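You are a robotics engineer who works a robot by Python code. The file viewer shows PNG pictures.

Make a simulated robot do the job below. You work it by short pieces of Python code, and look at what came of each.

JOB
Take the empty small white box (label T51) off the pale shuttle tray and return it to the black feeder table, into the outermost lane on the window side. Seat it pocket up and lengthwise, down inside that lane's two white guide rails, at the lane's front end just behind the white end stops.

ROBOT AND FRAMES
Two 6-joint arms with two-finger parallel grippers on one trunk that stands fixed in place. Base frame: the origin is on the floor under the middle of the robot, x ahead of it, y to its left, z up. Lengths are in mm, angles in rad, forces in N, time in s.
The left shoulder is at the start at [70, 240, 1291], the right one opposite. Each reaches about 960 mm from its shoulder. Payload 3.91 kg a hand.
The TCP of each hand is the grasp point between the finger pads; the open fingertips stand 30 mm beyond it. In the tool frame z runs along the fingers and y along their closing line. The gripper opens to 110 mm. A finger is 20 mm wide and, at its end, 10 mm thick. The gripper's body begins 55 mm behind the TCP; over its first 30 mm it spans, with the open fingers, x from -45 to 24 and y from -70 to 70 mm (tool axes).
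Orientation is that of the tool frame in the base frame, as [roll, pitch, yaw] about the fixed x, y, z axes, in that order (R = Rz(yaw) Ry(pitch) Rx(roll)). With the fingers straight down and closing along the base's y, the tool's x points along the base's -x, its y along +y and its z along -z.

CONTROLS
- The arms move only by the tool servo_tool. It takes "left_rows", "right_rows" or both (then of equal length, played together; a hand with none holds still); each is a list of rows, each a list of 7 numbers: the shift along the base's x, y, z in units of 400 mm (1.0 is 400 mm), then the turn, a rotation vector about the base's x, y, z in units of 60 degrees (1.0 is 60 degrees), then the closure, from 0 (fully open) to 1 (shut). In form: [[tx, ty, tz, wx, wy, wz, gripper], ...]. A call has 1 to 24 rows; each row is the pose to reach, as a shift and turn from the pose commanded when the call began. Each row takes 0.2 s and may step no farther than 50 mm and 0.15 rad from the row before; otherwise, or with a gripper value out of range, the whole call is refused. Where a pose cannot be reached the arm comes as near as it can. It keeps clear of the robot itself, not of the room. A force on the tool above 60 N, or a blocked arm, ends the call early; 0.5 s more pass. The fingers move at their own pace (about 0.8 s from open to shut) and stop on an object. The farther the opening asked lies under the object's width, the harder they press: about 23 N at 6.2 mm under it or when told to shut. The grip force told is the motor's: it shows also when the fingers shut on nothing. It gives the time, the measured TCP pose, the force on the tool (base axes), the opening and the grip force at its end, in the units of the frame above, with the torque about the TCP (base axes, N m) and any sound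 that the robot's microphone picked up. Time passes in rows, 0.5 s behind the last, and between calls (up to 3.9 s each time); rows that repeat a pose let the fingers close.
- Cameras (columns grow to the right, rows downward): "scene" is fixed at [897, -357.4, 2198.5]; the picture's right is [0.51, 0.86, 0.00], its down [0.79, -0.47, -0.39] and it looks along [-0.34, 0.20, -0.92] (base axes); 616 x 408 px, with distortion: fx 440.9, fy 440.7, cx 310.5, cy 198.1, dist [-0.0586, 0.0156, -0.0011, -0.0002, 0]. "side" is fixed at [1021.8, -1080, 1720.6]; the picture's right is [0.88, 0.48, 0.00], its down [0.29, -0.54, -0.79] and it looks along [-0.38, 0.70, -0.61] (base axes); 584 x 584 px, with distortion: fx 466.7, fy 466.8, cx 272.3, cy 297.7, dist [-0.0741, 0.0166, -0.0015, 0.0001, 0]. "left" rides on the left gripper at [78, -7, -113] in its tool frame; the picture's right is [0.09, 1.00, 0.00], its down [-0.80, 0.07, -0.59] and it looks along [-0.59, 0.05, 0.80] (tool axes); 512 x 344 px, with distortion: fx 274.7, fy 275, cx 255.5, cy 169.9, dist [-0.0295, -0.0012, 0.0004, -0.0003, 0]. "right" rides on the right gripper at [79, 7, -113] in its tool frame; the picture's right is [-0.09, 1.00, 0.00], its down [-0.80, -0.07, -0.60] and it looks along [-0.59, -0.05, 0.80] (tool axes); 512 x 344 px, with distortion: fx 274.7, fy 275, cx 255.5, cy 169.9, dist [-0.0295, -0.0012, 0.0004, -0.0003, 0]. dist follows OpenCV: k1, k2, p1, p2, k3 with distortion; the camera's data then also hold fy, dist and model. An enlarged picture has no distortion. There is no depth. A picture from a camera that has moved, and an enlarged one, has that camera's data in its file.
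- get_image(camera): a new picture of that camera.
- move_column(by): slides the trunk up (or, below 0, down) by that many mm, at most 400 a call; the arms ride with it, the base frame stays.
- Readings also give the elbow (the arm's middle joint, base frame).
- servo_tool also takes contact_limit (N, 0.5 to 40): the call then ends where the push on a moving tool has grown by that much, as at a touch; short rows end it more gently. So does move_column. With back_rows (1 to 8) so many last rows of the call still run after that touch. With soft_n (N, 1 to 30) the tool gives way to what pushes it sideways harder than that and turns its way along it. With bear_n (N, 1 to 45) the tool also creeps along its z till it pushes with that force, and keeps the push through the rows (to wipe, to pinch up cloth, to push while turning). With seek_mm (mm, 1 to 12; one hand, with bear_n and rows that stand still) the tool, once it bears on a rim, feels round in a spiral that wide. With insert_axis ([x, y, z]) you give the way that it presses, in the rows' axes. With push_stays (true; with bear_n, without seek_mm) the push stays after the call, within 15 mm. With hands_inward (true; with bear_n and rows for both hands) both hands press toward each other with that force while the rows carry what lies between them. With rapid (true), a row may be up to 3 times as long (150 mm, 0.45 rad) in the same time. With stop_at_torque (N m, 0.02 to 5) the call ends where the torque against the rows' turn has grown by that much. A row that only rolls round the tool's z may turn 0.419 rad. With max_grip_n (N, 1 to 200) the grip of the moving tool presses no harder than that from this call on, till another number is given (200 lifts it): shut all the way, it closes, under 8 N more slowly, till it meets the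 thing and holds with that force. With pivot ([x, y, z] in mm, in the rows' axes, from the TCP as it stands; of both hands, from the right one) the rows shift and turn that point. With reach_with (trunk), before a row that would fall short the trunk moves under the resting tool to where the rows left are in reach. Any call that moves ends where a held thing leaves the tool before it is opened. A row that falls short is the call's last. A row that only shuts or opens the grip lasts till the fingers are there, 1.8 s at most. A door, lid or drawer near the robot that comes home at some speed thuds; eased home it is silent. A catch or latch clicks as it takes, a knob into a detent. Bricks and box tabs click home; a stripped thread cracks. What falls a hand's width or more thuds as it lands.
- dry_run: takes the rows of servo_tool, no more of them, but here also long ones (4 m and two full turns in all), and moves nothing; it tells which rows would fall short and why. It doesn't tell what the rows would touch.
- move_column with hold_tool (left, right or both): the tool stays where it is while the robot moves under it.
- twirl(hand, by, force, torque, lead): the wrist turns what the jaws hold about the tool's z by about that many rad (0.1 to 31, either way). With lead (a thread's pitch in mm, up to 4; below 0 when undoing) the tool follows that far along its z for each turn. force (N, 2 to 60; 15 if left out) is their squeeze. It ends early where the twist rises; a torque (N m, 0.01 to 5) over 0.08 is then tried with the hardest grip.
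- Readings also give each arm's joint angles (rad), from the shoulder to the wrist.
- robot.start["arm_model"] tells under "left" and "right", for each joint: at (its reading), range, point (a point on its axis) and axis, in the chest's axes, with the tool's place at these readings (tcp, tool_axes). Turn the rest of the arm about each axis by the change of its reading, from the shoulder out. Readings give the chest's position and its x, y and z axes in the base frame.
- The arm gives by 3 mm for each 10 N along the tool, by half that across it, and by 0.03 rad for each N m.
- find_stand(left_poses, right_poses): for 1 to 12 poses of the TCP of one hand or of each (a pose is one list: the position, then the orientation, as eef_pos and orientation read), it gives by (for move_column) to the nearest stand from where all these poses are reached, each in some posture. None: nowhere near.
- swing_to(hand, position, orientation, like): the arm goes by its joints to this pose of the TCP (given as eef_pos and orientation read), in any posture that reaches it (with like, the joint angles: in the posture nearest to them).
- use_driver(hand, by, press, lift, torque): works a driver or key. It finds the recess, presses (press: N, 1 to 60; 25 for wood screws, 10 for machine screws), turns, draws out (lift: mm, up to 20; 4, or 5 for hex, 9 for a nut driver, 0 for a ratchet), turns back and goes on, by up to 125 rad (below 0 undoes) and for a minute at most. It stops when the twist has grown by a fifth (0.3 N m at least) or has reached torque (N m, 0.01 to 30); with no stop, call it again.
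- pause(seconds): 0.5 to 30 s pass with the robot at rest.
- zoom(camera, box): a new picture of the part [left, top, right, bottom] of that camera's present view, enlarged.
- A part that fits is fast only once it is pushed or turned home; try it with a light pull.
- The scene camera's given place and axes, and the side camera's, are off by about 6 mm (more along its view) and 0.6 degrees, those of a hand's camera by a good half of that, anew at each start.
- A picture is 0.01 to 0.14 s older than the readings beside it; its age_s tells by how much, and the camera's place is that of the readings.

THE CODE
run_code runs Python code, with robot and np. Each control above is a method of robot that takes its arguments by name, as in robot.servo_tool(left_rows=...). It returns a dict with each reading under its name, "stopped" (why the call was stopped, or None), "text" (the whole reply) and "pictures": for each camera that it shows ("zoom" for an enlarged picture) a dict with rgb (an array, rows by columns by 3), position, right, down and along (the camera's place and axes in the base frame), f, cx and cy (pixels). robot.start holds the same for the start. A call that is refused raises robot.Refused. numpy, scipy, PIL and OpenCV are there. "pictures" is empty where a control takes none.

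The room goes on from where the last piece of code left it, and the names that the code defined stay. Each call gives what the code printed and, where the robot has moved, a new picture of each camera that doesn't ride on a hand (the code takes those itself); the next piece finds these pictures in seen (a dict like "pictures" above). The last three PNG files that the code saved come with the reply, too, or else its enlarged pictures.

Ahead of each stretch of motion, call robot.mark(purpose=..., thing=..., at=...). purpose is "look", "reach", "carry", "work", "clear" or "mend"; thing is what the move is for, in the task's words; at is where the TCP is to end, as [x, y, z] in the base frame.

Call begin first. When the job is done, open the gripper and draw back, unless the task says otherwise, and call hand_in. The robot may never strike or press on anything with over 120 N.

Request:
begin()

```text
The code runs in /workdir/runs/start0.
time: 0.0
left_eef_pos: [450.6, 378.1, 1235.7]
left_orientation: [3.141, 0.0, 3.141]
left_ft_force: [0.9, -0.4, -0.3]
left_torque: [0.01, 0.03, -0.02]
left_opening: 110.0
left_grip_force: 0.0
left_joint angles: [-0.199, 2.555, 0.0, 2.086, 2.417, -0.958, 0.34]
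left_elbow: [158.9, 467.7, 1621.2]
right_eef_pos: [467.0, -437.2, 1196.5]
right_orientation: [-3.141, -0.002, -3.141]
right_ft_force: [-0.3, 0.2, 0.6]
right_torque: [0.02, 0.02, 0.02]
right_opening: 109.9
right_grip_force: 0.0
right_joint angles: [-0.265, 2.358, 0.0, 1.998, -0.927, 1.021, -2.789]
right_elbow: [164.3, -530.1, 1565.4]
trunk travel left (down, up): [-786.0, 154.0]
chest position: [1.8, -0.2, 1291.7]
chest axes: [[1.0, -0.0004, -0.0022], [0.0004, 1.0, 0.0003], [0.0022, -0.0003, 1.0]]
at 0 s; pictures: scene, side
```

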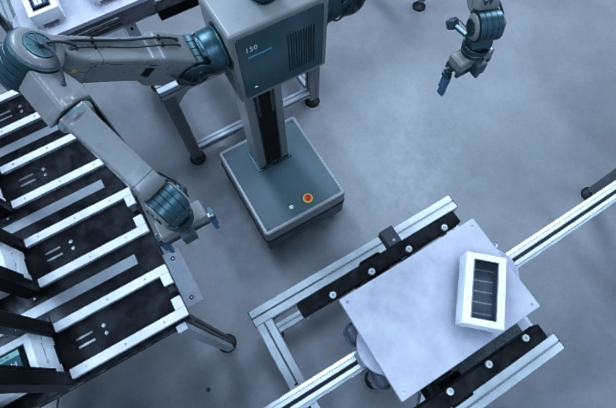

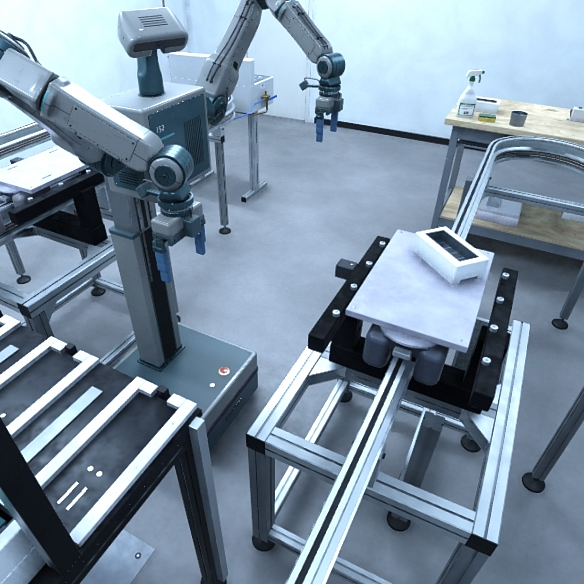

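```python
from PIL import Image
import cv2
def sv(p,name,scale=1):
    im=Image.fromarray(p['rgb'])
    if scale!=1: im=im.resize((int(im.width*scale),int(im.height*scale)),Image.LANCZOS)
    im.save(name)
print(robot.start.keys())
print(robot.start['arm_model'])
L0=robot.get_image(camera='left')['pictures']['left']
R0=robot.get_image(camera='right')['pictures']['right']
print({k:v for k,v in R0.items() if k!='rgb'})
sv(L0,'l0.png',2);sv(R0,'r0.png',2)
S0=robot.start['pictures']['scene'];D0=robot.start['pictures']['side']
sv(S0,'s0.png',2)
```

```text
dict_keys(['stopped', 'text', 'time', 'left_eef_pos', 'left_orientation', 'left_ft_force', 'left_torque', 'left_opening', 'left_grip_force', 'left_joint angles', 'left_elbow', 'right_eef_pos', 'right_orientation', 'right_ft_force', 'right_torque', 'right_opening', 'right_grip_force', 'right_joint angles', 'right_elbow', 'trunk travel left (down, up)', 'chest position', 'chest axes', 'pictures', 'arm_model'])
{'left': {'at': [-0.19862, 2.55499, 0.0, 2.08619, 2.41658, -0.95784, 0.33999], 'range': [[-1.15192, 2.96706], [-0.40143, 2.56563], [0.0, 0.0], [0.03491, 2.51327], [-2.86234, 2.86234], [-2.00713, 2.00713], [-3.00197, 3.00197]], 'point': [[67.1, 166.1, 0.8], [67.1, 240.3, 0.8], [87.1, 308.5, 101.2], [153.3, 467.4, 331.7], [254.9, 445.6, 278.1], [444.2, 378.7, 138.0], [444.4, 378.7, 83.0]], 'axis': [[0.0, -1.0, 0.0003], [0.9808, -0.0001, -0.195], [0.0, 0.0, 0.0], [-0.108, 0.8327, -0.5431], [-0.7733, 0.273, 0.5722], [-0.3334, -0.9428, -0.0009], [-0.0039, 0.0004, 1.0]], 'slides': [False, False, False, False, False, False, False], 'tcp': [445.0, 378.7, -52.0], 'tool_axes': [[-1.0, 0.0, -0.0039], [0.0, 1.0, -0.0004], [0.0039, -0.0004, -1.0]]}, 'right': {'at': [-0.26529, 2.35742, 0.0, 1.9991, -0.92642, 1.02014, -2.78973], 'range':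 [[-1.15192, 2.96706], [-0.40143, 2.56563], [0.0, 0.0], [0.03491, 2.51327], [-2.86234, 2.86234], [-2.00713, 2.00713], [-3.00197, 3.00197]], 'point': [[67.1, -165.5, 0.9], [67.1, -239.7, 0.9], [89.7, -326.5, 85.0], [161.9, -529.1, 276.1], [265.6, -508.2, 226.4], [461.9, -436.4, 99.0], [462.1, -436.4, 44.0]], 'axis': [[0.0, -1.0, 0.0003], [-0.9656, 0.0001, 0.2599], [0.0, 0.0, 0.0], [0.1836, 0.7081, 0.6818], [0.8019, 0.2932, -0.5205], [-0.3442, 0.9389, -0.0015], [0.0035, -0.0003, -1.0]], 'slides': [False, False, False, False, False, False, False], 'tcp': [462.6, -436.5, -91.0], 'tool_axes': [[-1.0, 0.0004, -0.0035], [0.0004, 1.0, -0.0003], [0.0035, -0.0003, -1.0]]}}
{'position': array([ 388.6, -430.4, 1310.1]), 'right': array([9.04e-02, 9.96e-01, 4.00e-04]), 'down': array([ 0.8009, -0.0728,  0.5944]), 'along': array([ 0.5919, -0.0535, -0.8042]), 'f': 274.7, 'cx': 255.5, 'cy': 169.9, 'fy': 275.0, 'dist': array([-0.0295, -0.0012,  0.0004, -0.0003,  0.    ]), 'model': 'radial', 'age_s': 0.038}
at 0 s; pictures: l0.png, r0.png, s0.png
```

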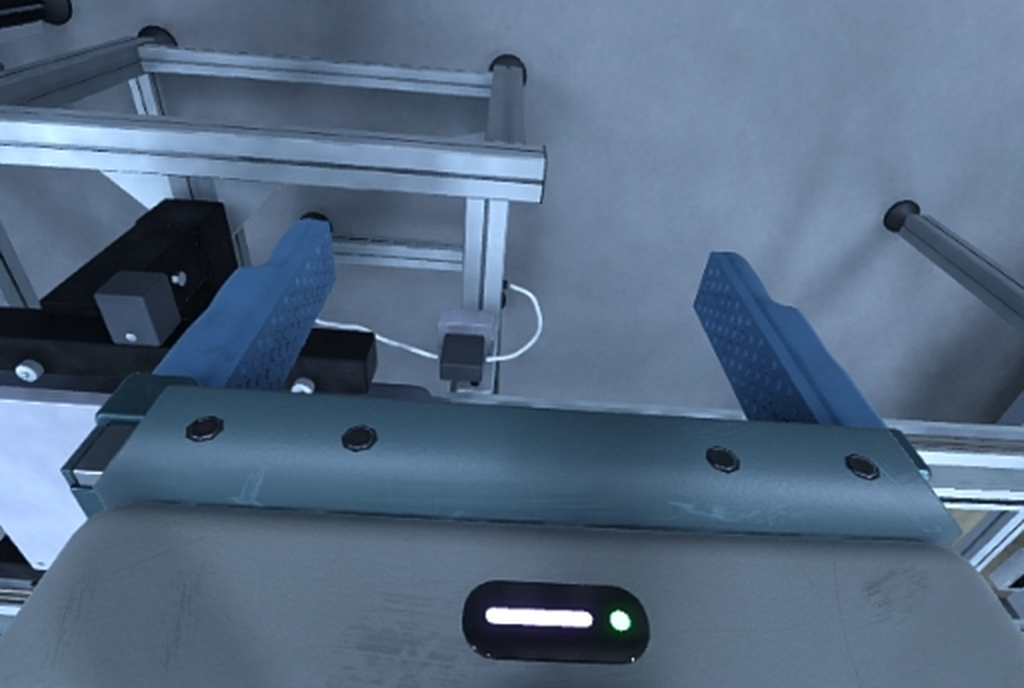

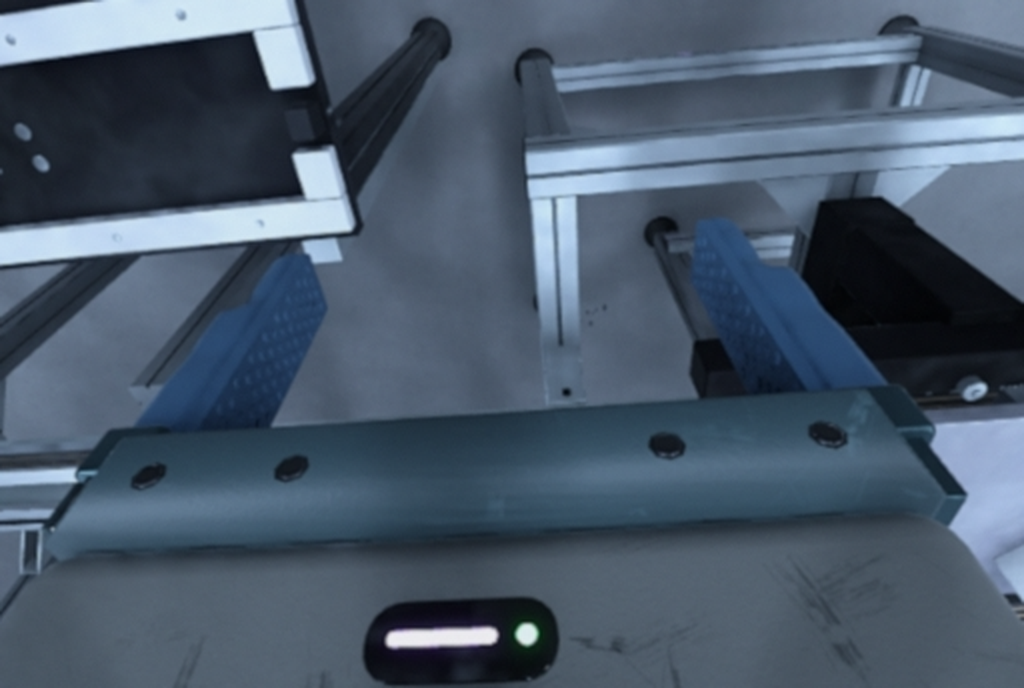

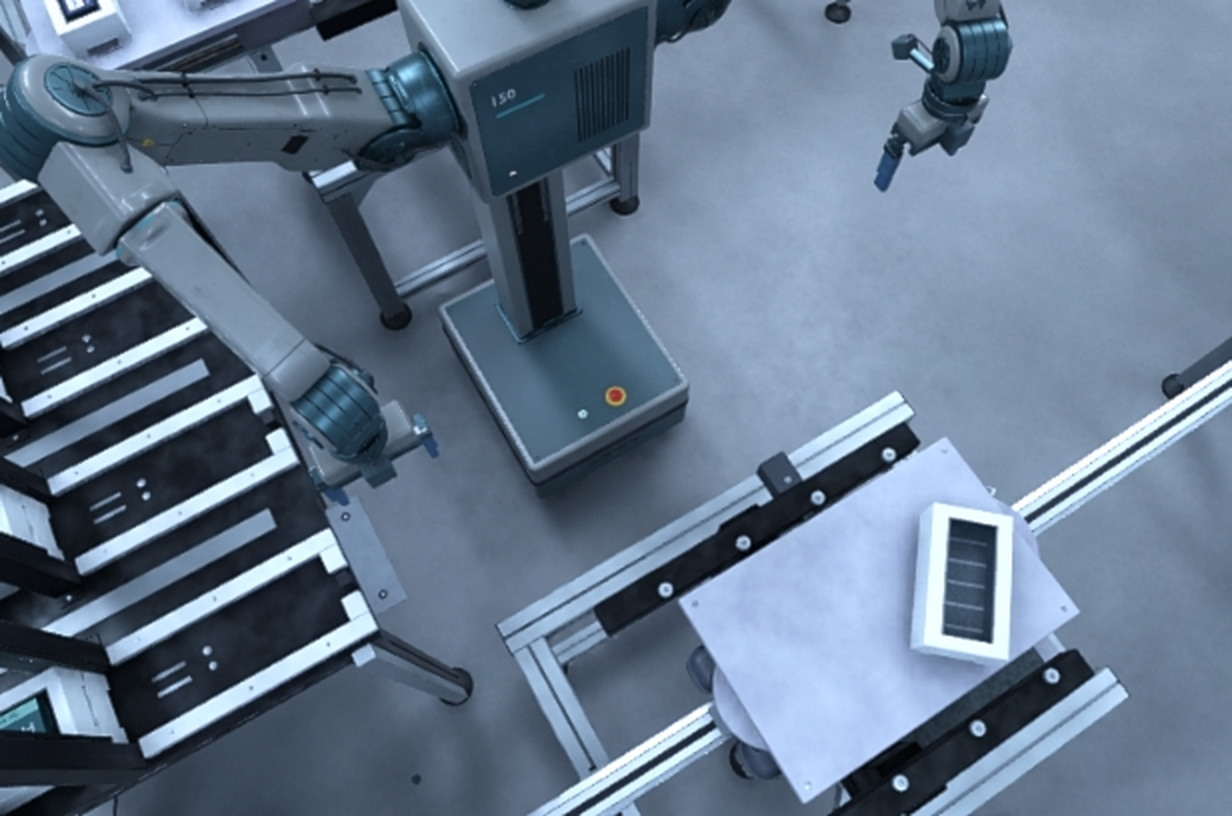

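```python
def Z(cam,box,name):
    p=robot.zoom(camera=cam,box=box)['pictures']['zoom']
    sv(p,name)
    print(name,p['rgb'].shape,{k:v for k,v in p.items() if k!='rgb'})
    return p
zs_box=Z('scene',[430,235,550,345],'zs_box.png')
zd_box=Z('side',[400,205,500,305],'zd_box.png')
sv(D0,'d0.png',2)
```

```text
zs_box.png (411, 616, 3) {'position': array([ 897. , -357.4, 2198.5]), 'right': array([0.5131, 0.8583, 0.    ]), 'down': array([ 0.7899, -0.4722, -0.3912]), 'along': array([-0.3358,  0.2007, -0.9203]), 'f': 1594.9, 'cx': -352.8, 'cy': -134.4, 'age_s': 0.051}
zd_box.png (584, 584, 3) {'position': array([ 1021.8, -1080. ,  1720.6]), 'right': array([0.8799, 0.4752, 0.    ]), 'down': array([ 0.2898, -0.5367, -0.7925]), 'along': array([-0.3765,  0.6973, -0.6099]), 'f': 2626.2, 'cx': -722.5, 'cy': 535.8, 'age_s': 0.041}
at 0 s; pictures: zs_box.png, zd_box.png, d0.png
```

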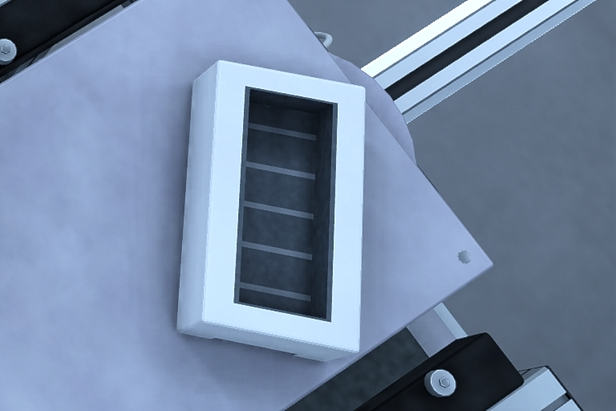

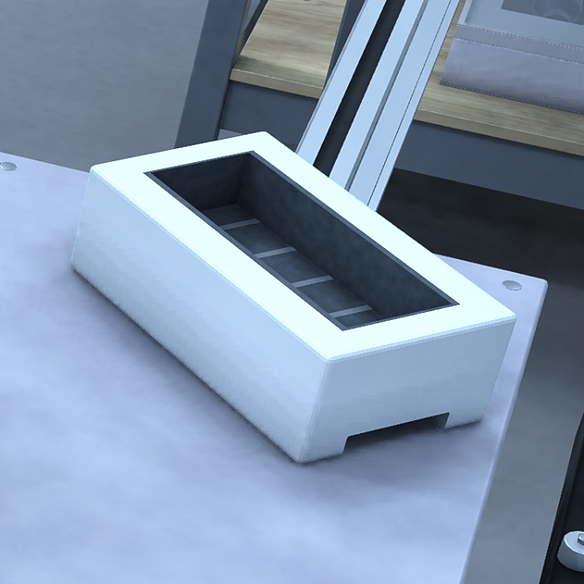

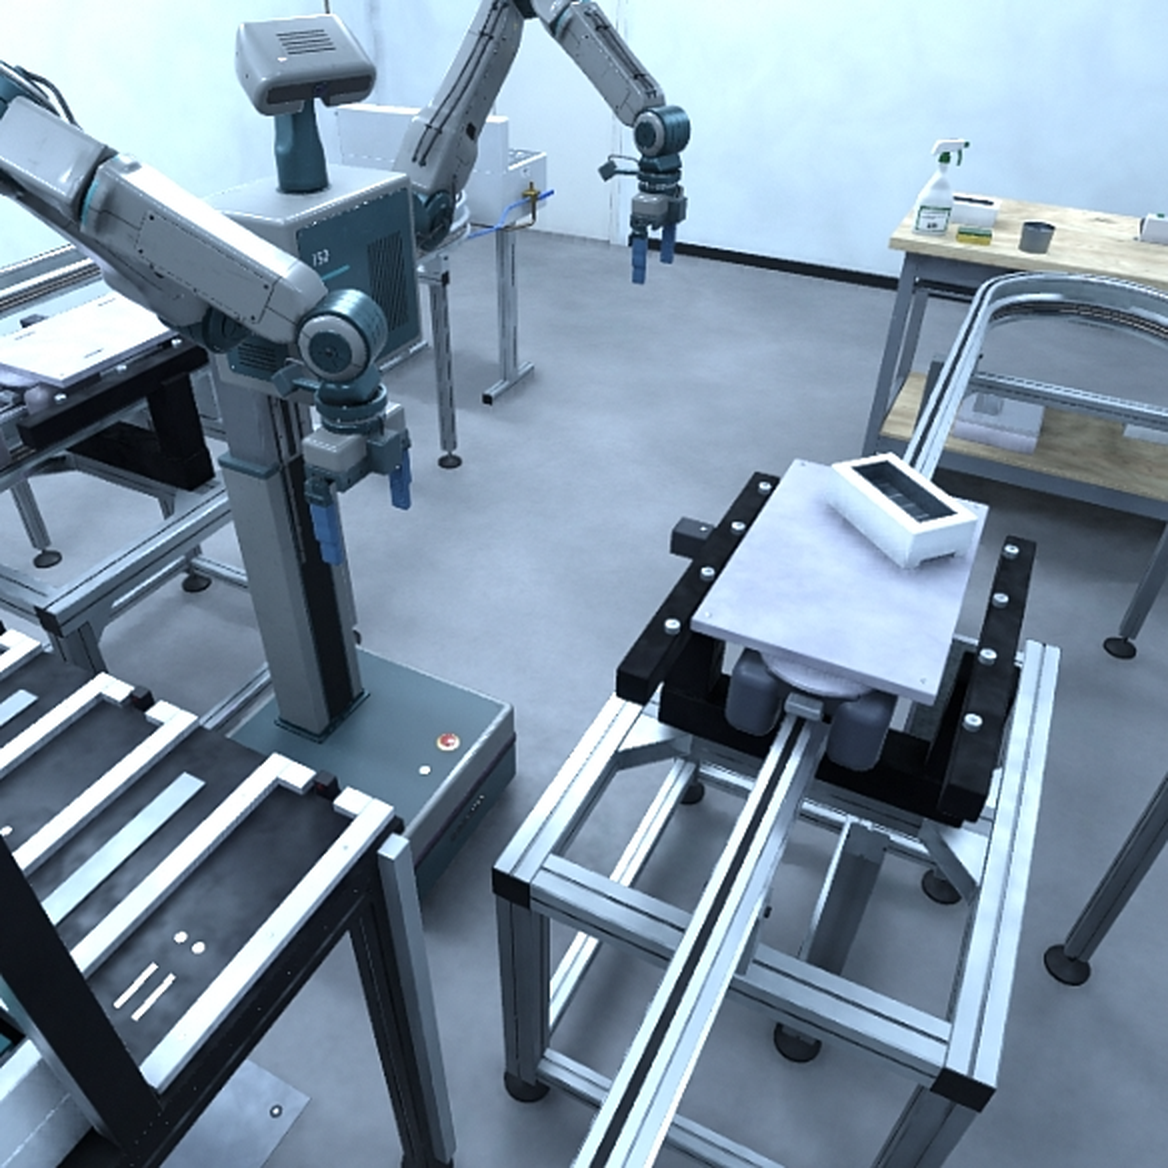

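```python
a=Z('side',[0,0,200,200],'a.png')
b=Z('scene',[0,0,300,200],'b.png')
c=Z('scene',[0,200,300,408],'c.png')
```

```text
a.png (584, 584, 3) {'position': array([ 1021.8, -1080. ,  1720.6]), 'right': array([0.8799, 0.4752, 0.    ]), 'down': array([ 0.2898, -0.5367, -0.7925]), 'along': array([-0.3765,  0.6973, -0.6099]), 'f': 1273.8, 'cx': 781.3, 'cy': 851.4, 'age_s': 0.041}
b.png (411, 616, 3) {'position': array([ 897. , -357.4, 2198.5]), 'right': array([0.5131, 0.8583, 0.    ]), 'down': array([ 0.7899, -0.4722, -0.3912]), 'along': array([-0.3358,  0.2007, -0.9203]), 'f': 873.9, 'cx': 636.8, 'cy': 405.9, 'age_s': 0.051}
c.png (411, 616, 3) {'position': array([ 897. , -357.4, 2198.5]), 'right': array([0.5131, 0.8583, 0.    ]), 'down': array([ 0.7899, -0.4722, -0.3912]), 'along': array([-0.3358,  0.2007, -0.9203]), 'f': 836.2, 'cx': 623.6, 'cy': -3.7, 'age_s': 0.051}
at 0 s; pictures: a.png, b.png, c.png
```

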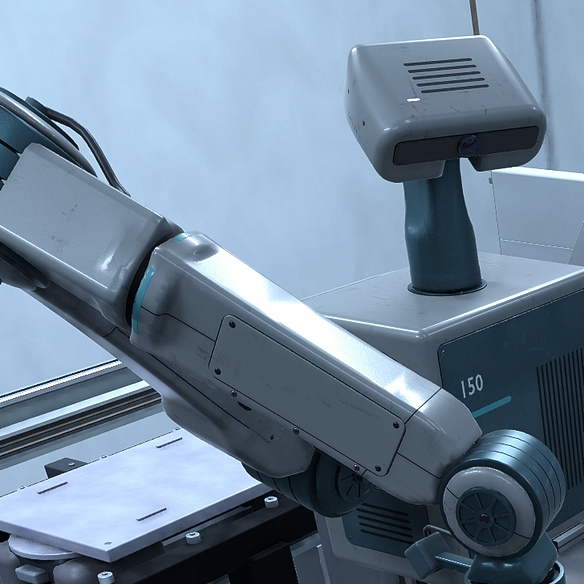

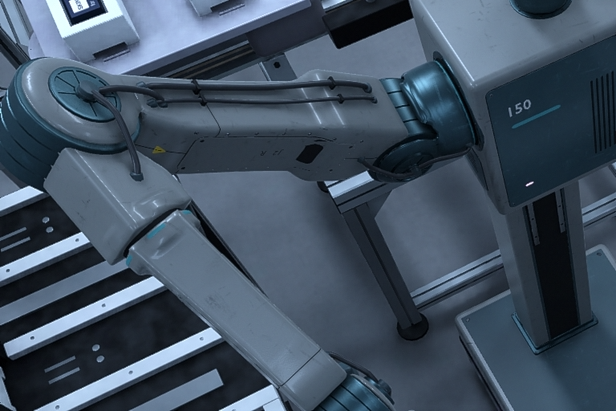

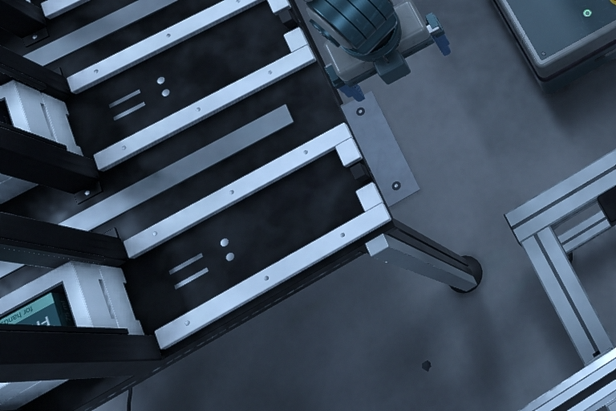

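```python
def ray(p,uv):
    f=p['f'];fy=p.get('fy',f)
    K=np.array([[f,0,p['cx']],[0,fy,p['cy']],[0,0,1.]])
    d=np.array(p['dist'],float) if 'dist' in p else np.zeros(5)
    x,y=cv2.undistortPoints(np.array([[uv]],float),K,d)[0,0]
    v=x*np.array(p['right'])+y*np.array(p['down'])+np.array(p['along'])
    return np.array(p['position'],float),v/np.linalg.norm(v)
def tri(*obs):
    A=np.zeros((3,3));b=np.zeros(3);rs=[ray(p,uv) for p,uv in obs]
    for o,v in rs:
        M=np.eye(3)-np.outer(v,v);A+=M;b+=M@o
    X=np.linalg.solve(A,b)
    return X,[float(np.linalg.norm(np.cross(X-o,v)).round(1)) for o,v in rs]
def onz(p,uv,z):
    o,v=ray(p,uv);return o+v*(z-o[2])/v[2]
def proj(p,X):
    X=np.atleast_2d(X)-np.array(p['position'])
    C=np.stack([X@np.array(p['right']),X@np.array(p['down']),X@np.array(p['along'])],1)
    f=p['f'];fy=p.get('fy',f)
    K=np.array([[f,0,p['cx']],[0,fy,p['cy']],[0,0,1.]])
    d=np.array(p['dist'],float) if 'dist' in p else np.zeros(5)
    return cv2.projectPoints(C,np.zeros(3),np.zeros(3),K,d)[0][:,0]
np.set_printoptions(precision=1,suppress=True)
sc=[(219,61),(365,87),(359,352),(201,320)];dc=[(91,168),(264,131),(516,315),(328,360)]
P=[]
for s,d in zip(sc,dc):
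    X,e=tri((zs_box,s),(zd_box,d));P.append(X);print(X,e)
P=np.array(P)
for i in range(4): print(np.linalg.norm(P[i]-P[(i+1)%4]))
print(tri((zs_box,(178,331)),(zd_box,(301,463))))
print('tray corner',tri((zs_box,(493,265)),(zd_box,(547,280))), tri((zs_box,(464,257)),(zd_box,(512,286))))
zs_l=Z('scene',[120,240,220,340],'zs_l.png')
zd_l=Z('side',[110,360,220,470],'zd_l.png')
zr_l=Z('right',[0,0,200,140],'zr_l.png')
```

```text
[ 827.2  183.  1035.9] [3.8, 3.8]
[ 898.8  262.9 1037.8] [4.0, 4.0]
[1042.9  132.2 1040. ] [3.5, 3.5]
[ 970.4   51.7 1038.5] [2.4, 2.4]
107.35138476787954
194.6156034176591
108.33006371667767
194.27271063891317
(array([971.7,  53.3, 978.5]), [2.5, 2.5])
tray corner (array([1054.1,  286.4,  978.1]), [3.6, 3.6]) (array([1038.6,  272. ,  977.6]), [3.6, 3.6])
zs_l.png (411, 616, 3) {'position': array([ 897. , -357.4, 2198.5]), 'right': array([0.5, 0.9, 0. ]), 'down': array([ 0.8, -0.5, -0.4]), 'along': array([-0.3,  0.2, -0.9]), 'f': 1768.0, 'cx': 878.3, 'cy': -169.0, 'age_s': 0.051}
zd_l.png (584, 584, 3) {'position': array([ 1021.8, -1080. ,  1720.6]), 'right': array([0.9, 0.5, 0. ]), 'down': array([ 0.3, -0.5, -0.8]), 'along': array([-0.4,  0.7, -0.6]), 'f': 2401.9, 'cx': 853.0, 'cy': -321.5, 'age_s': 0.041}
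zr_l.png (346, 512, 3) {'position': array([ 388.6, -430.4, 1310.1]), 'right': array([0.1, 1. , 0. ]), 'down': array([ 0.8, -0.1,  0.6]), 'along': array([ 0.6, -0.1, -0.8]), 'f': 644.2, 'cx': 633.7, 'cy': 415.7, 'age_s': 0.038}
at 0 s; pictures: zs_l.png, zd_l.png, zr_l.png
```

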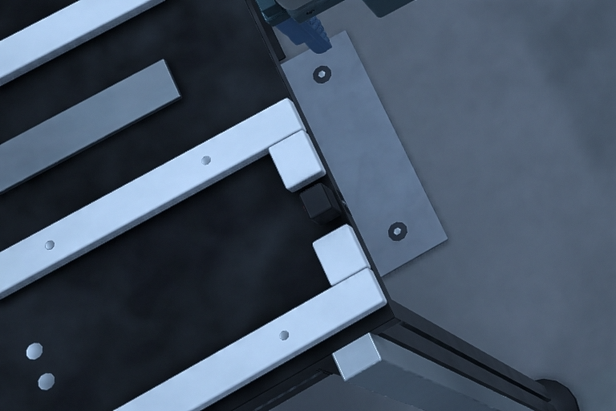

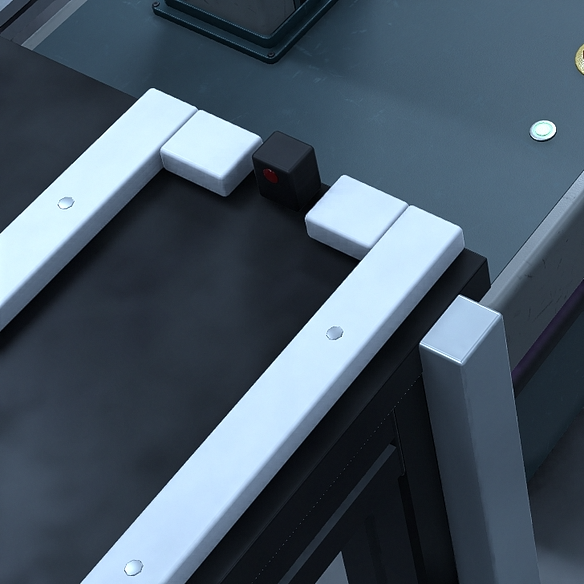

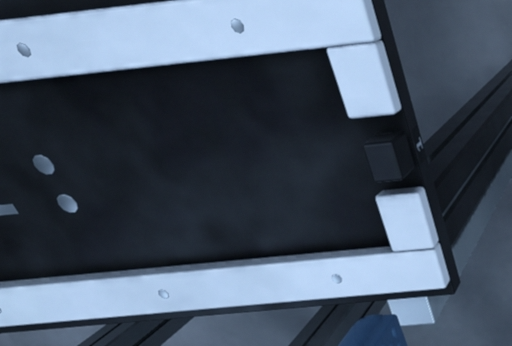

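```python
pts={
'screw near rail 1':((206,160),(66,203),(237,26)),
'screw far rail 1':((284,335),(335,333),(337,279)),
'stop near inner corner':((269,147),(160,149),(326,48)),
'stop near mid corner':((288,191),(223,181),(349,118)),
'stop far mid corner':((312,243),(305,217),(376,194)),
'stop far inner corner':((332,286),(371,250),(392,251)),
'far rail end':((387,302),(463,229),(450,286)),
}
for k,(s,d,r) in pts.items():
    print(k,tri((zs_l,s),(zd_l,d)),tri((zs_l,s),(zd_l,d),(zr_l,r)), tri((zd_l,d),(zr_l,r)))
print(tri((zs_l,(49,245)),(zr_l,(24,49))), tri((zd_l,(133,568)),(zr_l,(164,294))))
print('dots',tri((zs_l,(34,351)),(zr_l,(43,164))),tri((zs_l,(46,381)),(zr_l,(67,203))))
a=Z('scene',[0,300,110,408],'a.png')
b=Z('side',[0,400,184,584],'b.png')
c=Z('scene',[0,60,160,240],'c.png')
```

```text
screw near rail 1 (array([ 395. , -636.6,  903. ]), [1.2, 1.2]) (array([ 402.8, -639.1,  914.5]), [6.0, 3.7, 4.2]) (array([ 404.9, -642.8,  915.4]), [1.7, 1.7])
screw far rail 1 (array([ 541.2, -636.7,  904.7]), [0.8, 0.8]) (array([ 546.6, -638.7,  915.4]), [5.0, 3.5, 3.4]) (array([ 548.4, -641.9,  916.1]), [1.7, 1.7])
stop near inner corner (array([ 409.5, -593. ,  902.1]), [1.2, 1.2]) (array([ 417.1, -596.2,  913.7]), [6.2, 3.6, 4.4]) (array([ 419.1, -600. ,  914.8]), [1.5, 1.5])
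stop near mid corner (array([ 446.7, -594. ,  902.2]), [1.5, 1.5]) (array([ 452.8, -596.9,  912.5]), [5.5, 3.3, 3.7]) (array([ 454.4, -600.4,  913.7]), [1.4, 1.4])
stop far mid corner (array([ 491.4, -593.7,  903.5]), [1.0, 1.0]) (array([ 496.4, -596.1,  912.6]), [4.6, 2.9, 3.2]) (array([ 497.8, -599.1,  913.5]), [1.2, 1.2])
stop far inner corner (array([ 526.7, -593.9,  902.5]), [0.9, 0.9]) (array([ 532.2, -596.8,  913.4]), [5.5, 3.3, 3.7]) (array([ 533.9, -600.3,  914.4]), [1.2, 1.2])
far rail end (array([ 555.7, -565.4,  901.8]), [2.3, 2.3]) (array([ 560.3, -567.8,  911.2]), [4.8, 4.1, 3.2]) (array([ 561. , -570.9,  912.7]), [2.3, 2.3])
(array([ 405.4, -749.7,  927.9]), [0.0, 0.0]) (array([ 548.6, -761.6,  915.5]), [1.9, 1.9])
dots (array([ 463.9, -789.9,  912.6]), [0.3, 0.3]) (array([ 487.4, -790. ,  912.3]), [0.4, 0.4])
a.png (411, 616, 3) {'position': array([ 897. , -357.4, 2198.5]), 'right': array([0.5, 0.9, 0. ]), 'down': array([ 0.8, -0.5, -0.4]), 'along': array([-0.3,  0.2, -0.9]), 'f': 1577.0, 'cx': 1182.9, 'cy': -370.7, 'age_s': 0.051}
b.png (584, 584, 3) {'position': array([ 1021.8, -1080. ,  1720.6]), 'right': array([0.9, 0.5, 0. ]), 'down': array([ 0.3, -0.5, -0.8]), 'along': array([-0.4,  0.7, -0.6]), 'f': 1369.2, 'cx': 843.0, 'cy': -302.4, 'age_s': 0.041}
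c.png (411, 616, 3) {'position': array([ 897. , -357.4, 2198.5]), 'right': array([0.5, 0.9, 0. ]), 'down': array([ 0.8, -0.5, -0.4]), 'along': array([-0.3,  0.2, -0.9]), 'f': 976.4, 'cx': 732.4, 'cy': 314.6, 'age_s': 0.051}
at 0 s; pictures: a.png, b.png, c.png
```

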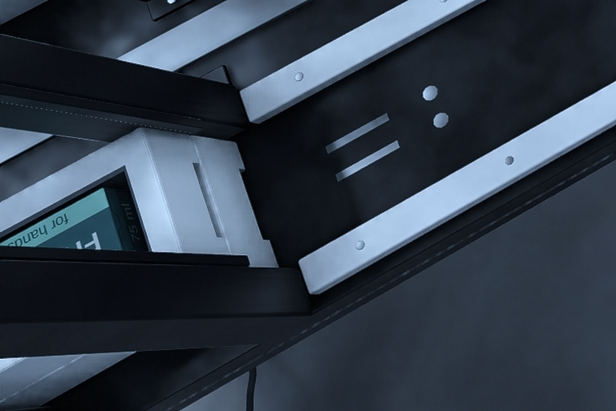

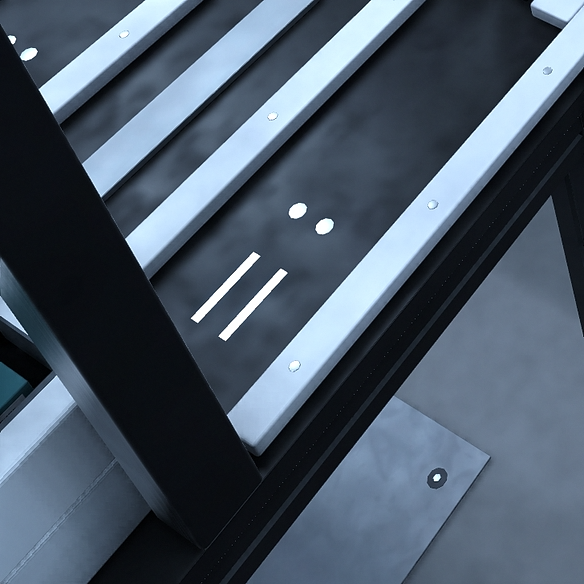

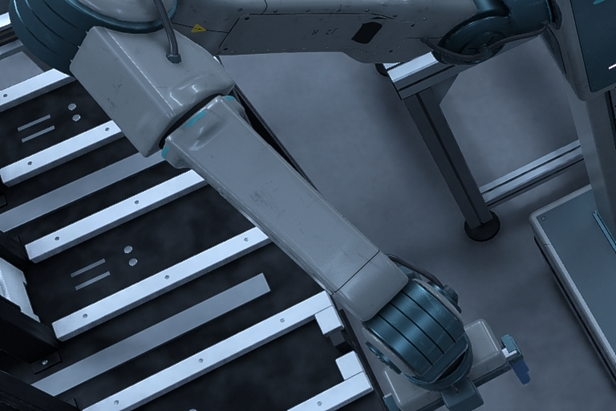

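```python
from scipy.spatial.transform import Rotation as Rot
from scipy.optimize import least_squares
AM=robot.start['arm_model']
CP=np.array(robot.start['chest position']);CA=np.array(robot.start['chest axes']).T
def fk(h,q,dz=0,allp=False):
    m=AM[h];R=np.eye(3);t=np.zeros(3);ps=[]
    for i in range(7):
        p=np.array(m['point'][i]);ps.append(R@p+t)
        a=np.array(m['axis'][i])
        if np.linalg.norm(a)<.5: continue
        Ri=Rot.from_rotvec(a/np.linalg.norm(a)*(q[i]-m['at'][i])).as_matrix()
        t=t+R@(p-Ri@p);R=R@Ri
    X=CP+[0,0,dz]+CA@(R@np.array(m['tcp'])+t);Rt=CA@R@np.array(m['tool_axes']).T
    if allp: return X,Rt,[CP+[0,0,dz]+CA@p for p in ps]
    return X,Rt
for h in('left','right'):
    print(fk(h,AM[h]['at'],allp=True))
    for e in (0.035,0.1,0.2,0.3,0.4,0.5,0.6,0.8):
        q=list(AM[h]['at']);q[3]=e;ps=fk(h,q,allp=True)[2];print(e,np.linalg.norm(ps[5]-ps[1]).round(1),end='; ')
    print()
a=Z('side',[140,180,240,290],'a.png')
b=Z('side',[285,60,375,150],'b.png')
c=Z('scene',[420,10,510,110],'c.png')
zd_rg,zd_lg,zs_lg=a,b,c
```

```text
(array([ 446.8,  378.3, 1238.8]), array([[-1.,  0.,  0.],
       [ 0.,  1., -0.],
       [-0., -0., -1.]]), [array([  69. ,  165.9, 1292.4]), array([  69. ,  240.1, 1292.4]), array([  89.2,  308.2, 1392.8]), array([ 156. ,  467. , 1623.2]), array([ 257.5,  445.2, 1569.4]), array([ 446.5,  378.3, 1428.8]), array([ 446.5,  378.3, 1373.8])])
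0.035 770.6; 0.1 771.1; 0.2 770.2; 0.3 767.4; 0.4 762.7; 0.5 756.1; 0.6 747.6; 0.8 725.1; 
(array([ 464. , -436.9, 1199.6]), array([[-1.,  0.,  0.],
       [ 0.,  1., -0.],
       [-0., -0., -1.]]), [array([  68.8, -165.7, 1292.4]), array([  68.8, -239.9, 1292.4]), array([  91.6, -326.8, 1376.4]), array([ 164.1, -529.4, 1567.3]), array([ 267.7, -508.6, 1517.4]), array([ 463.7, -436.8, 1389.6]), array([ 463.8, -436.8, 1334.6])])
0.035 770.5; 0.1 771.0; 0.2 770.1; 0.3 767.3; 0.4 762.6; 0.5 756.0; 0.6 747.5; 0.8 725.0; 
a.png (584, 584, 3) {'position': array([ 1021.8, -1080. ,  1720.6]), 'right': array([0.9, 0.5, 0. ]), 'down': array([ 0.3, -0.5, -0.8]), 'along': array([-0.4,  0.7, -0.6]), 'f': 2453.4, 'cx': 727.9, 'cy': 624.3, 'age_s': 0.041}
b.png (584, 584, 3) {'position': array([ 1021.8, -1080. ,  1720.6]), 'right': array([0.9, 0.5, 0. ]), 'down': array([ 0.3, -0.5, -0.8]), 'along': array([-0.4,  0.7, -0.6]), 'f': 2905.2, 'cx': -74.1, 'cy': 1508.8, 'age_s': 0.041}
c.png (411, 616, 3) {'position': array([ 897. , -357.4, 2198.5]), 'right': array([0.5, 0.9, 0. ]), 'down': array([ 0.8, -0.5, -0.4]), 'along': array([-0.3,  0.2, -0.9]), 'f': 1751.8, 'cx': -315.5, 'cy': 762.4, 'age_s': 0.051}
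at 0 s; pictures: a.png, b.png, c.png
```

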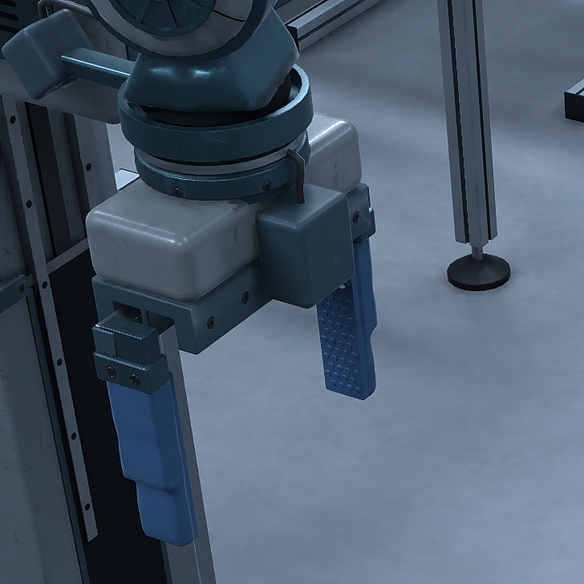

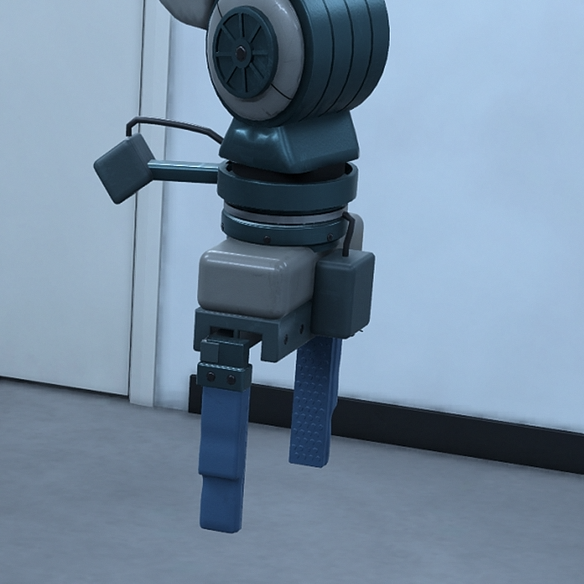

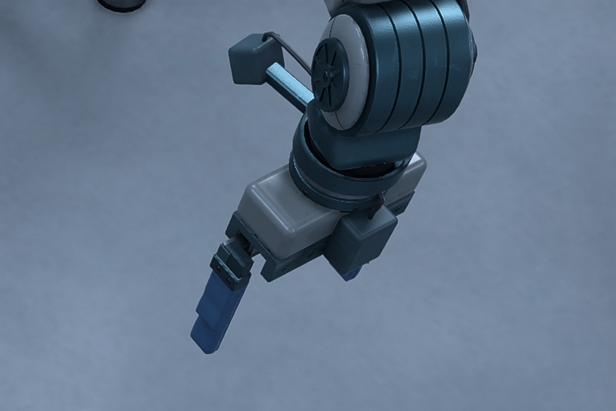

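```python
sc2=[(246,86),(338,103),(331,322),(233,303)];dc2=[(143,172),(252,150),(461,304),(343,331)]
Q=np.array([tri((zs_box,s),(zd_box,d))[0] for s,d in zip(sc2,dc2)])
u=(P[2]+P[3]-P[0]-P[1]);u[2]=0;u/=np.linalg.norm(u);w=np.array([-u[1],u[0],0]);C=P.mean(0)
print(np.degrees(np.arctan2(u[1],u[0])),C)
B=np.array([u,w,[0,0,1]])
print((P-C)@B.T);print((Q-C)@B.T)
for s,d in [((316,138),(256,221)),((315,176),(292,249)),((313,216),(330,278)),((312,257),(370,308))]:
    X,e=tri((zs_box,s),(zd_box,d));print((X-C)@B.T,e)
def RT(r,h): return Rot.from_euler('xyz',r[h+'_orientation']).as_matrix(),np.array(r[h+'_eef_pos'],float)
def tips(r,h):
    R,t=RT(r,h);o=r[h+'_opening']/2
    return [np.array([R@np.array([x,sg*y,30])+t for x,y in[(-10,o),(10,o),(10,o+10),(-10,o+10)]]) for sg in(-1,1)]
def draw(p,polys,name,scale=2,col=(255,0,0),gain=1.0):
    im=cv2.resize(p['rgb'],None,fx=scale,fy=scale,interpolation=cv2.INTER_CUBIC)
    if gain!=1: im=(255*(im/255.)**(1/gain)).astype(np.uint8)
    for pl in polys:
        uv=(proj(p,pl)+.5)*scale-.5
        cv2.polylines(im,[np.round(uv*16).astype(np.int32)],True,col,1,cv2.LINE_AA,4)
    Image.fromarray(im).save(name)
draw(zd_rg,tips(robot.start,'right'),'a.png');draw(zd_lg,tips(robot.start,'left'),'b.png');draw(zs_lg,tips(robot.start,'left'),'c.png')
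```

```text
-42.354503938188586 [ 934.8  157.4 1038. ]
[[-96.7 -53.7  -2.2]
 [-97.7  53.7  -0.2]
 [ 96.9  54.2   1.9]
 [ 97.5 -54.2   0.4]]
[[-80.4 -33.6   0.5]
 [-81.   33.9   0.8]
 [ 80.7  34.5   2.6]
 [ 81.4 -33.6   2.1]]
[-61.   30.4 -30.5] [4.0, 4.0]
[-31.6  31.1 -30.9] [3.8, 3.8]
[ -0.7  30.9 -30.2] [3.4, 3.4]
[ 29.9  31.4 -29.9] [3.2, 3.2]
at 0 s; pictures: a.png, b.png, c.png
```

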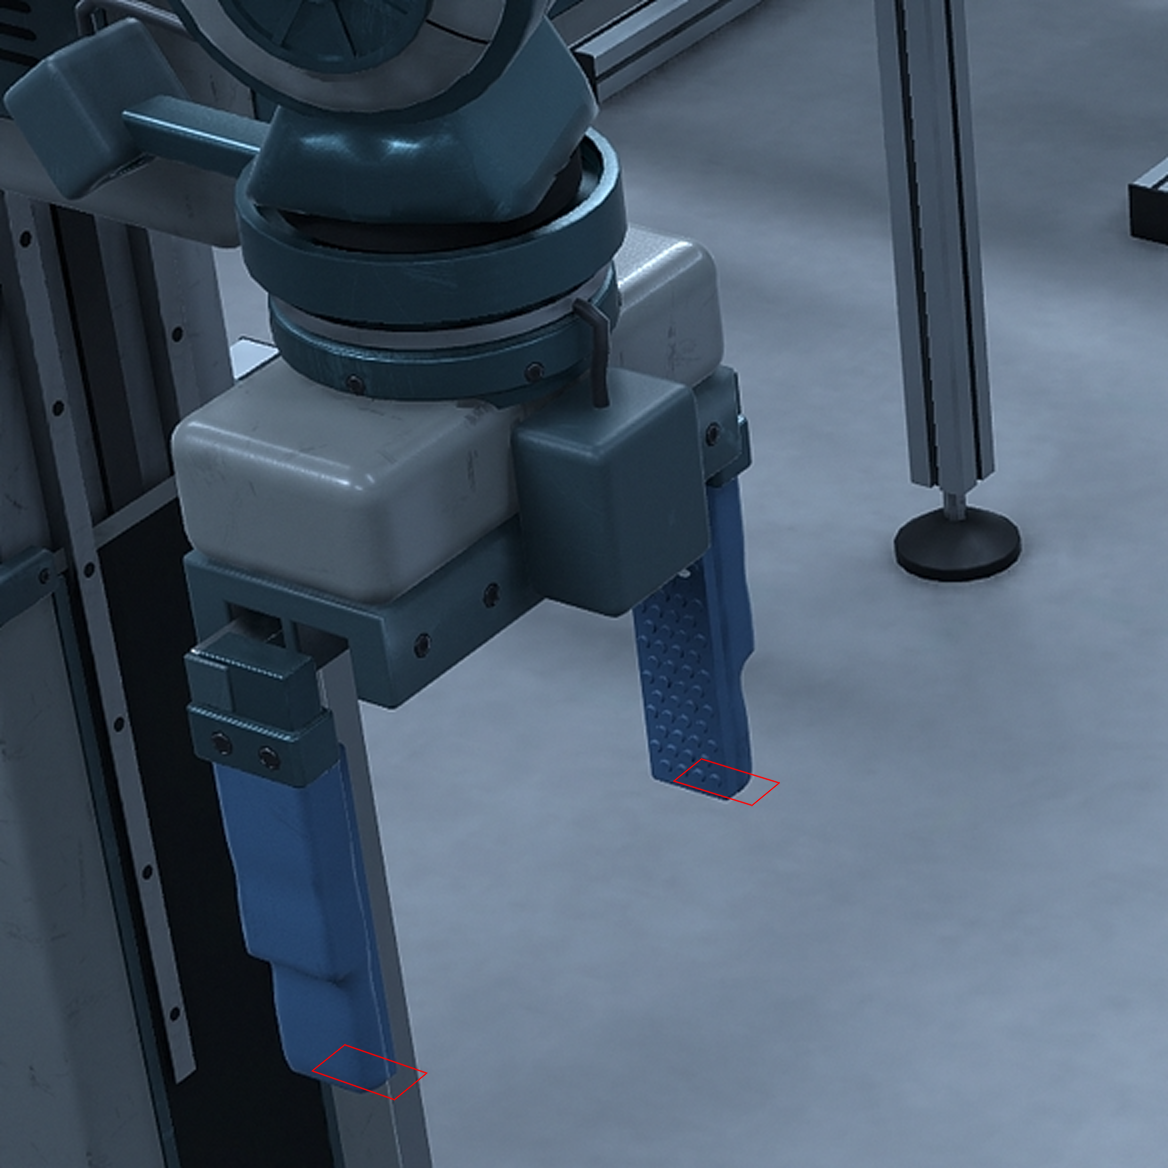

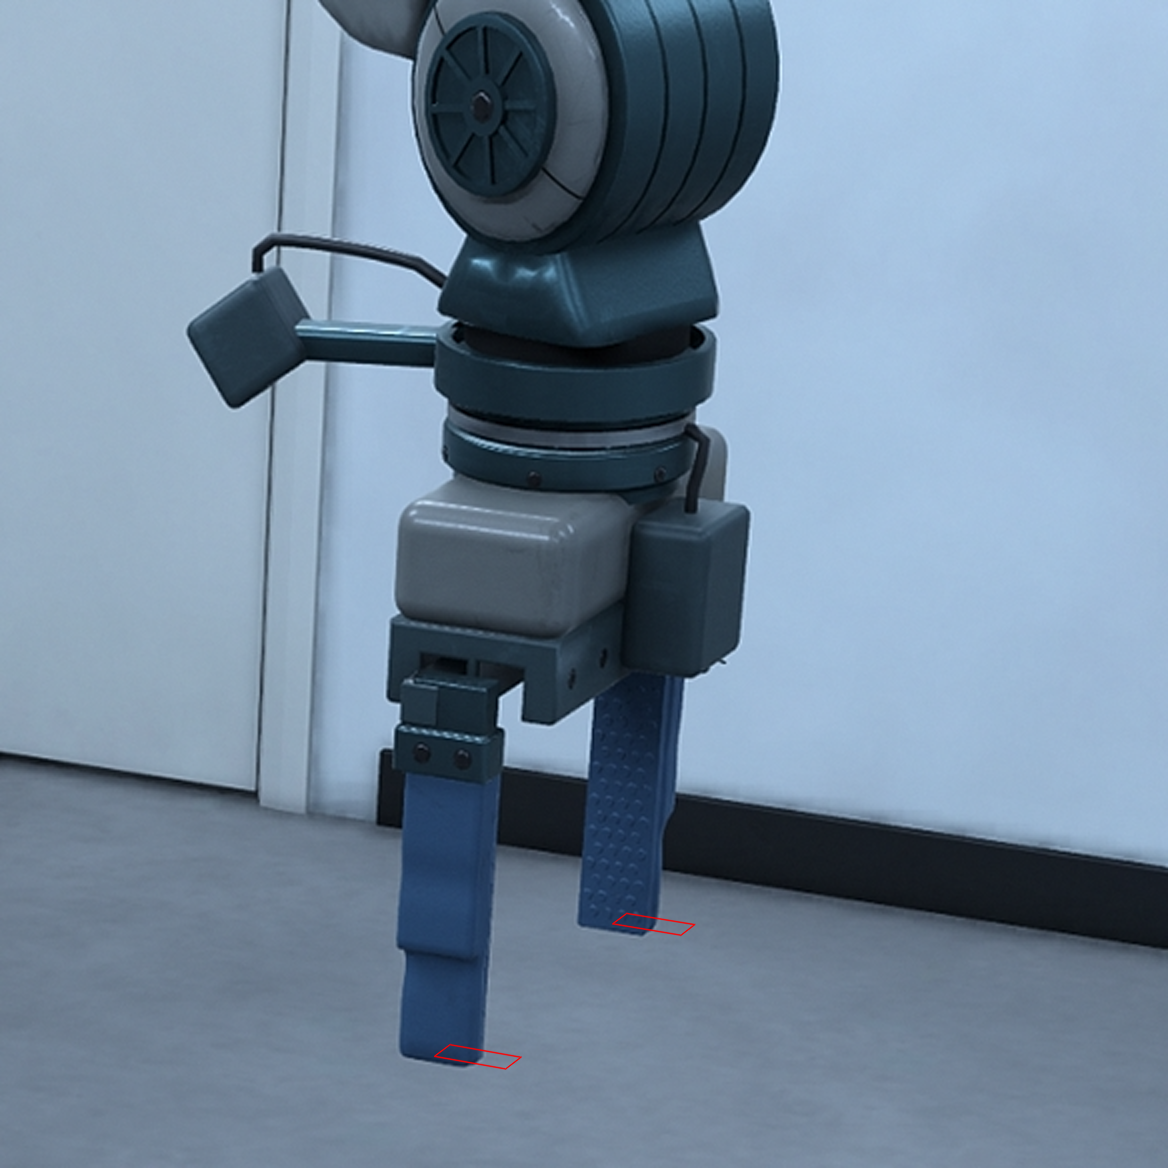

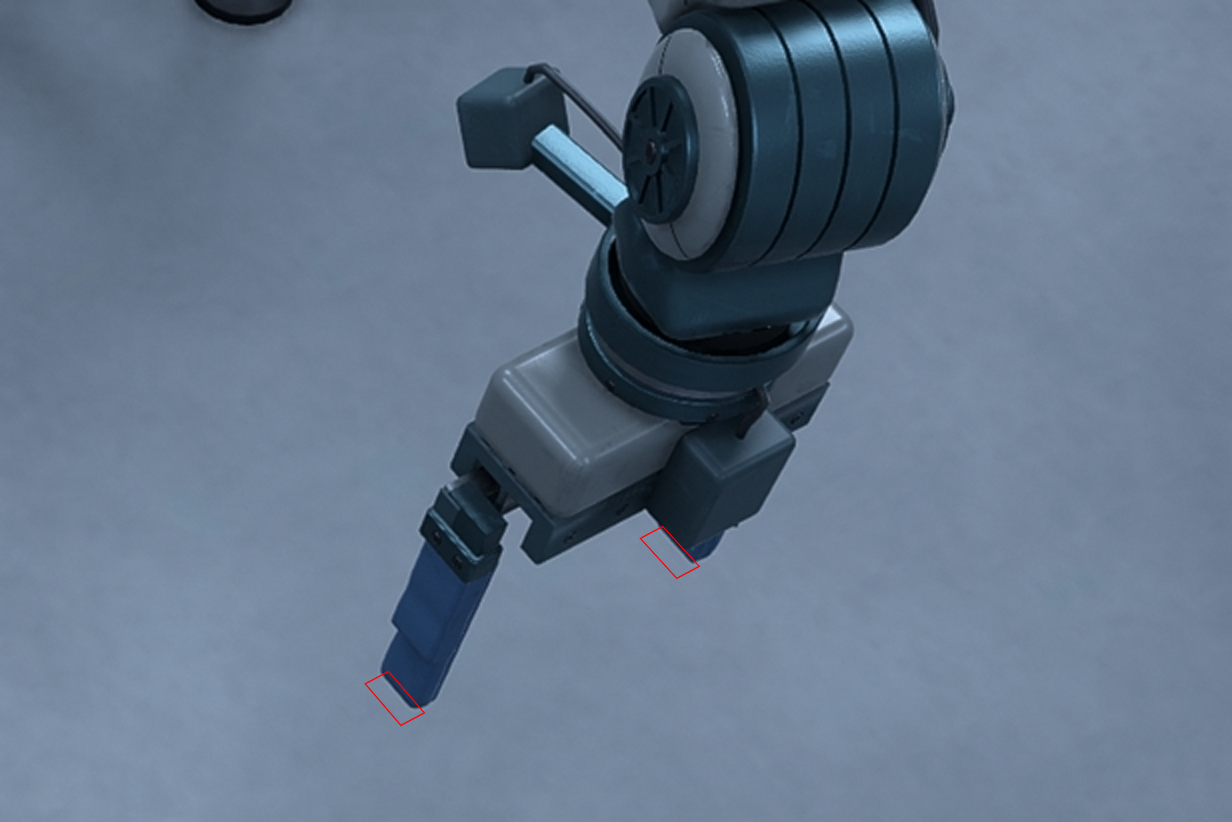

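```python
zs_rg=Z('scene',[145,190,235,265],'x.png')
draw(zs_rg,tips(robot.start,'right'),'a.png',gain=1.4)
draw(L0,tips(robot.start,'left'),'b.png',3,gain=1.4);draw(R0,tips(robot.start,'right'),'c.png',3,gain=1.4)
```

```text
x.png (411, 616, 3) {'position': array([ 897. , -357.4, 2198.5]), 'right': array([0.5, 0.9, 0. ]), 'down': array([ 0.8, -0.5, -0.4]), 'along': array([-0.3,  0.2, -0.9]), 'f': 2388.8, 'cx': 965.4, 'cy': 43.8, 'age_s': 0.051}
at 0 s; pictures: a.png, b.png, c.png
```

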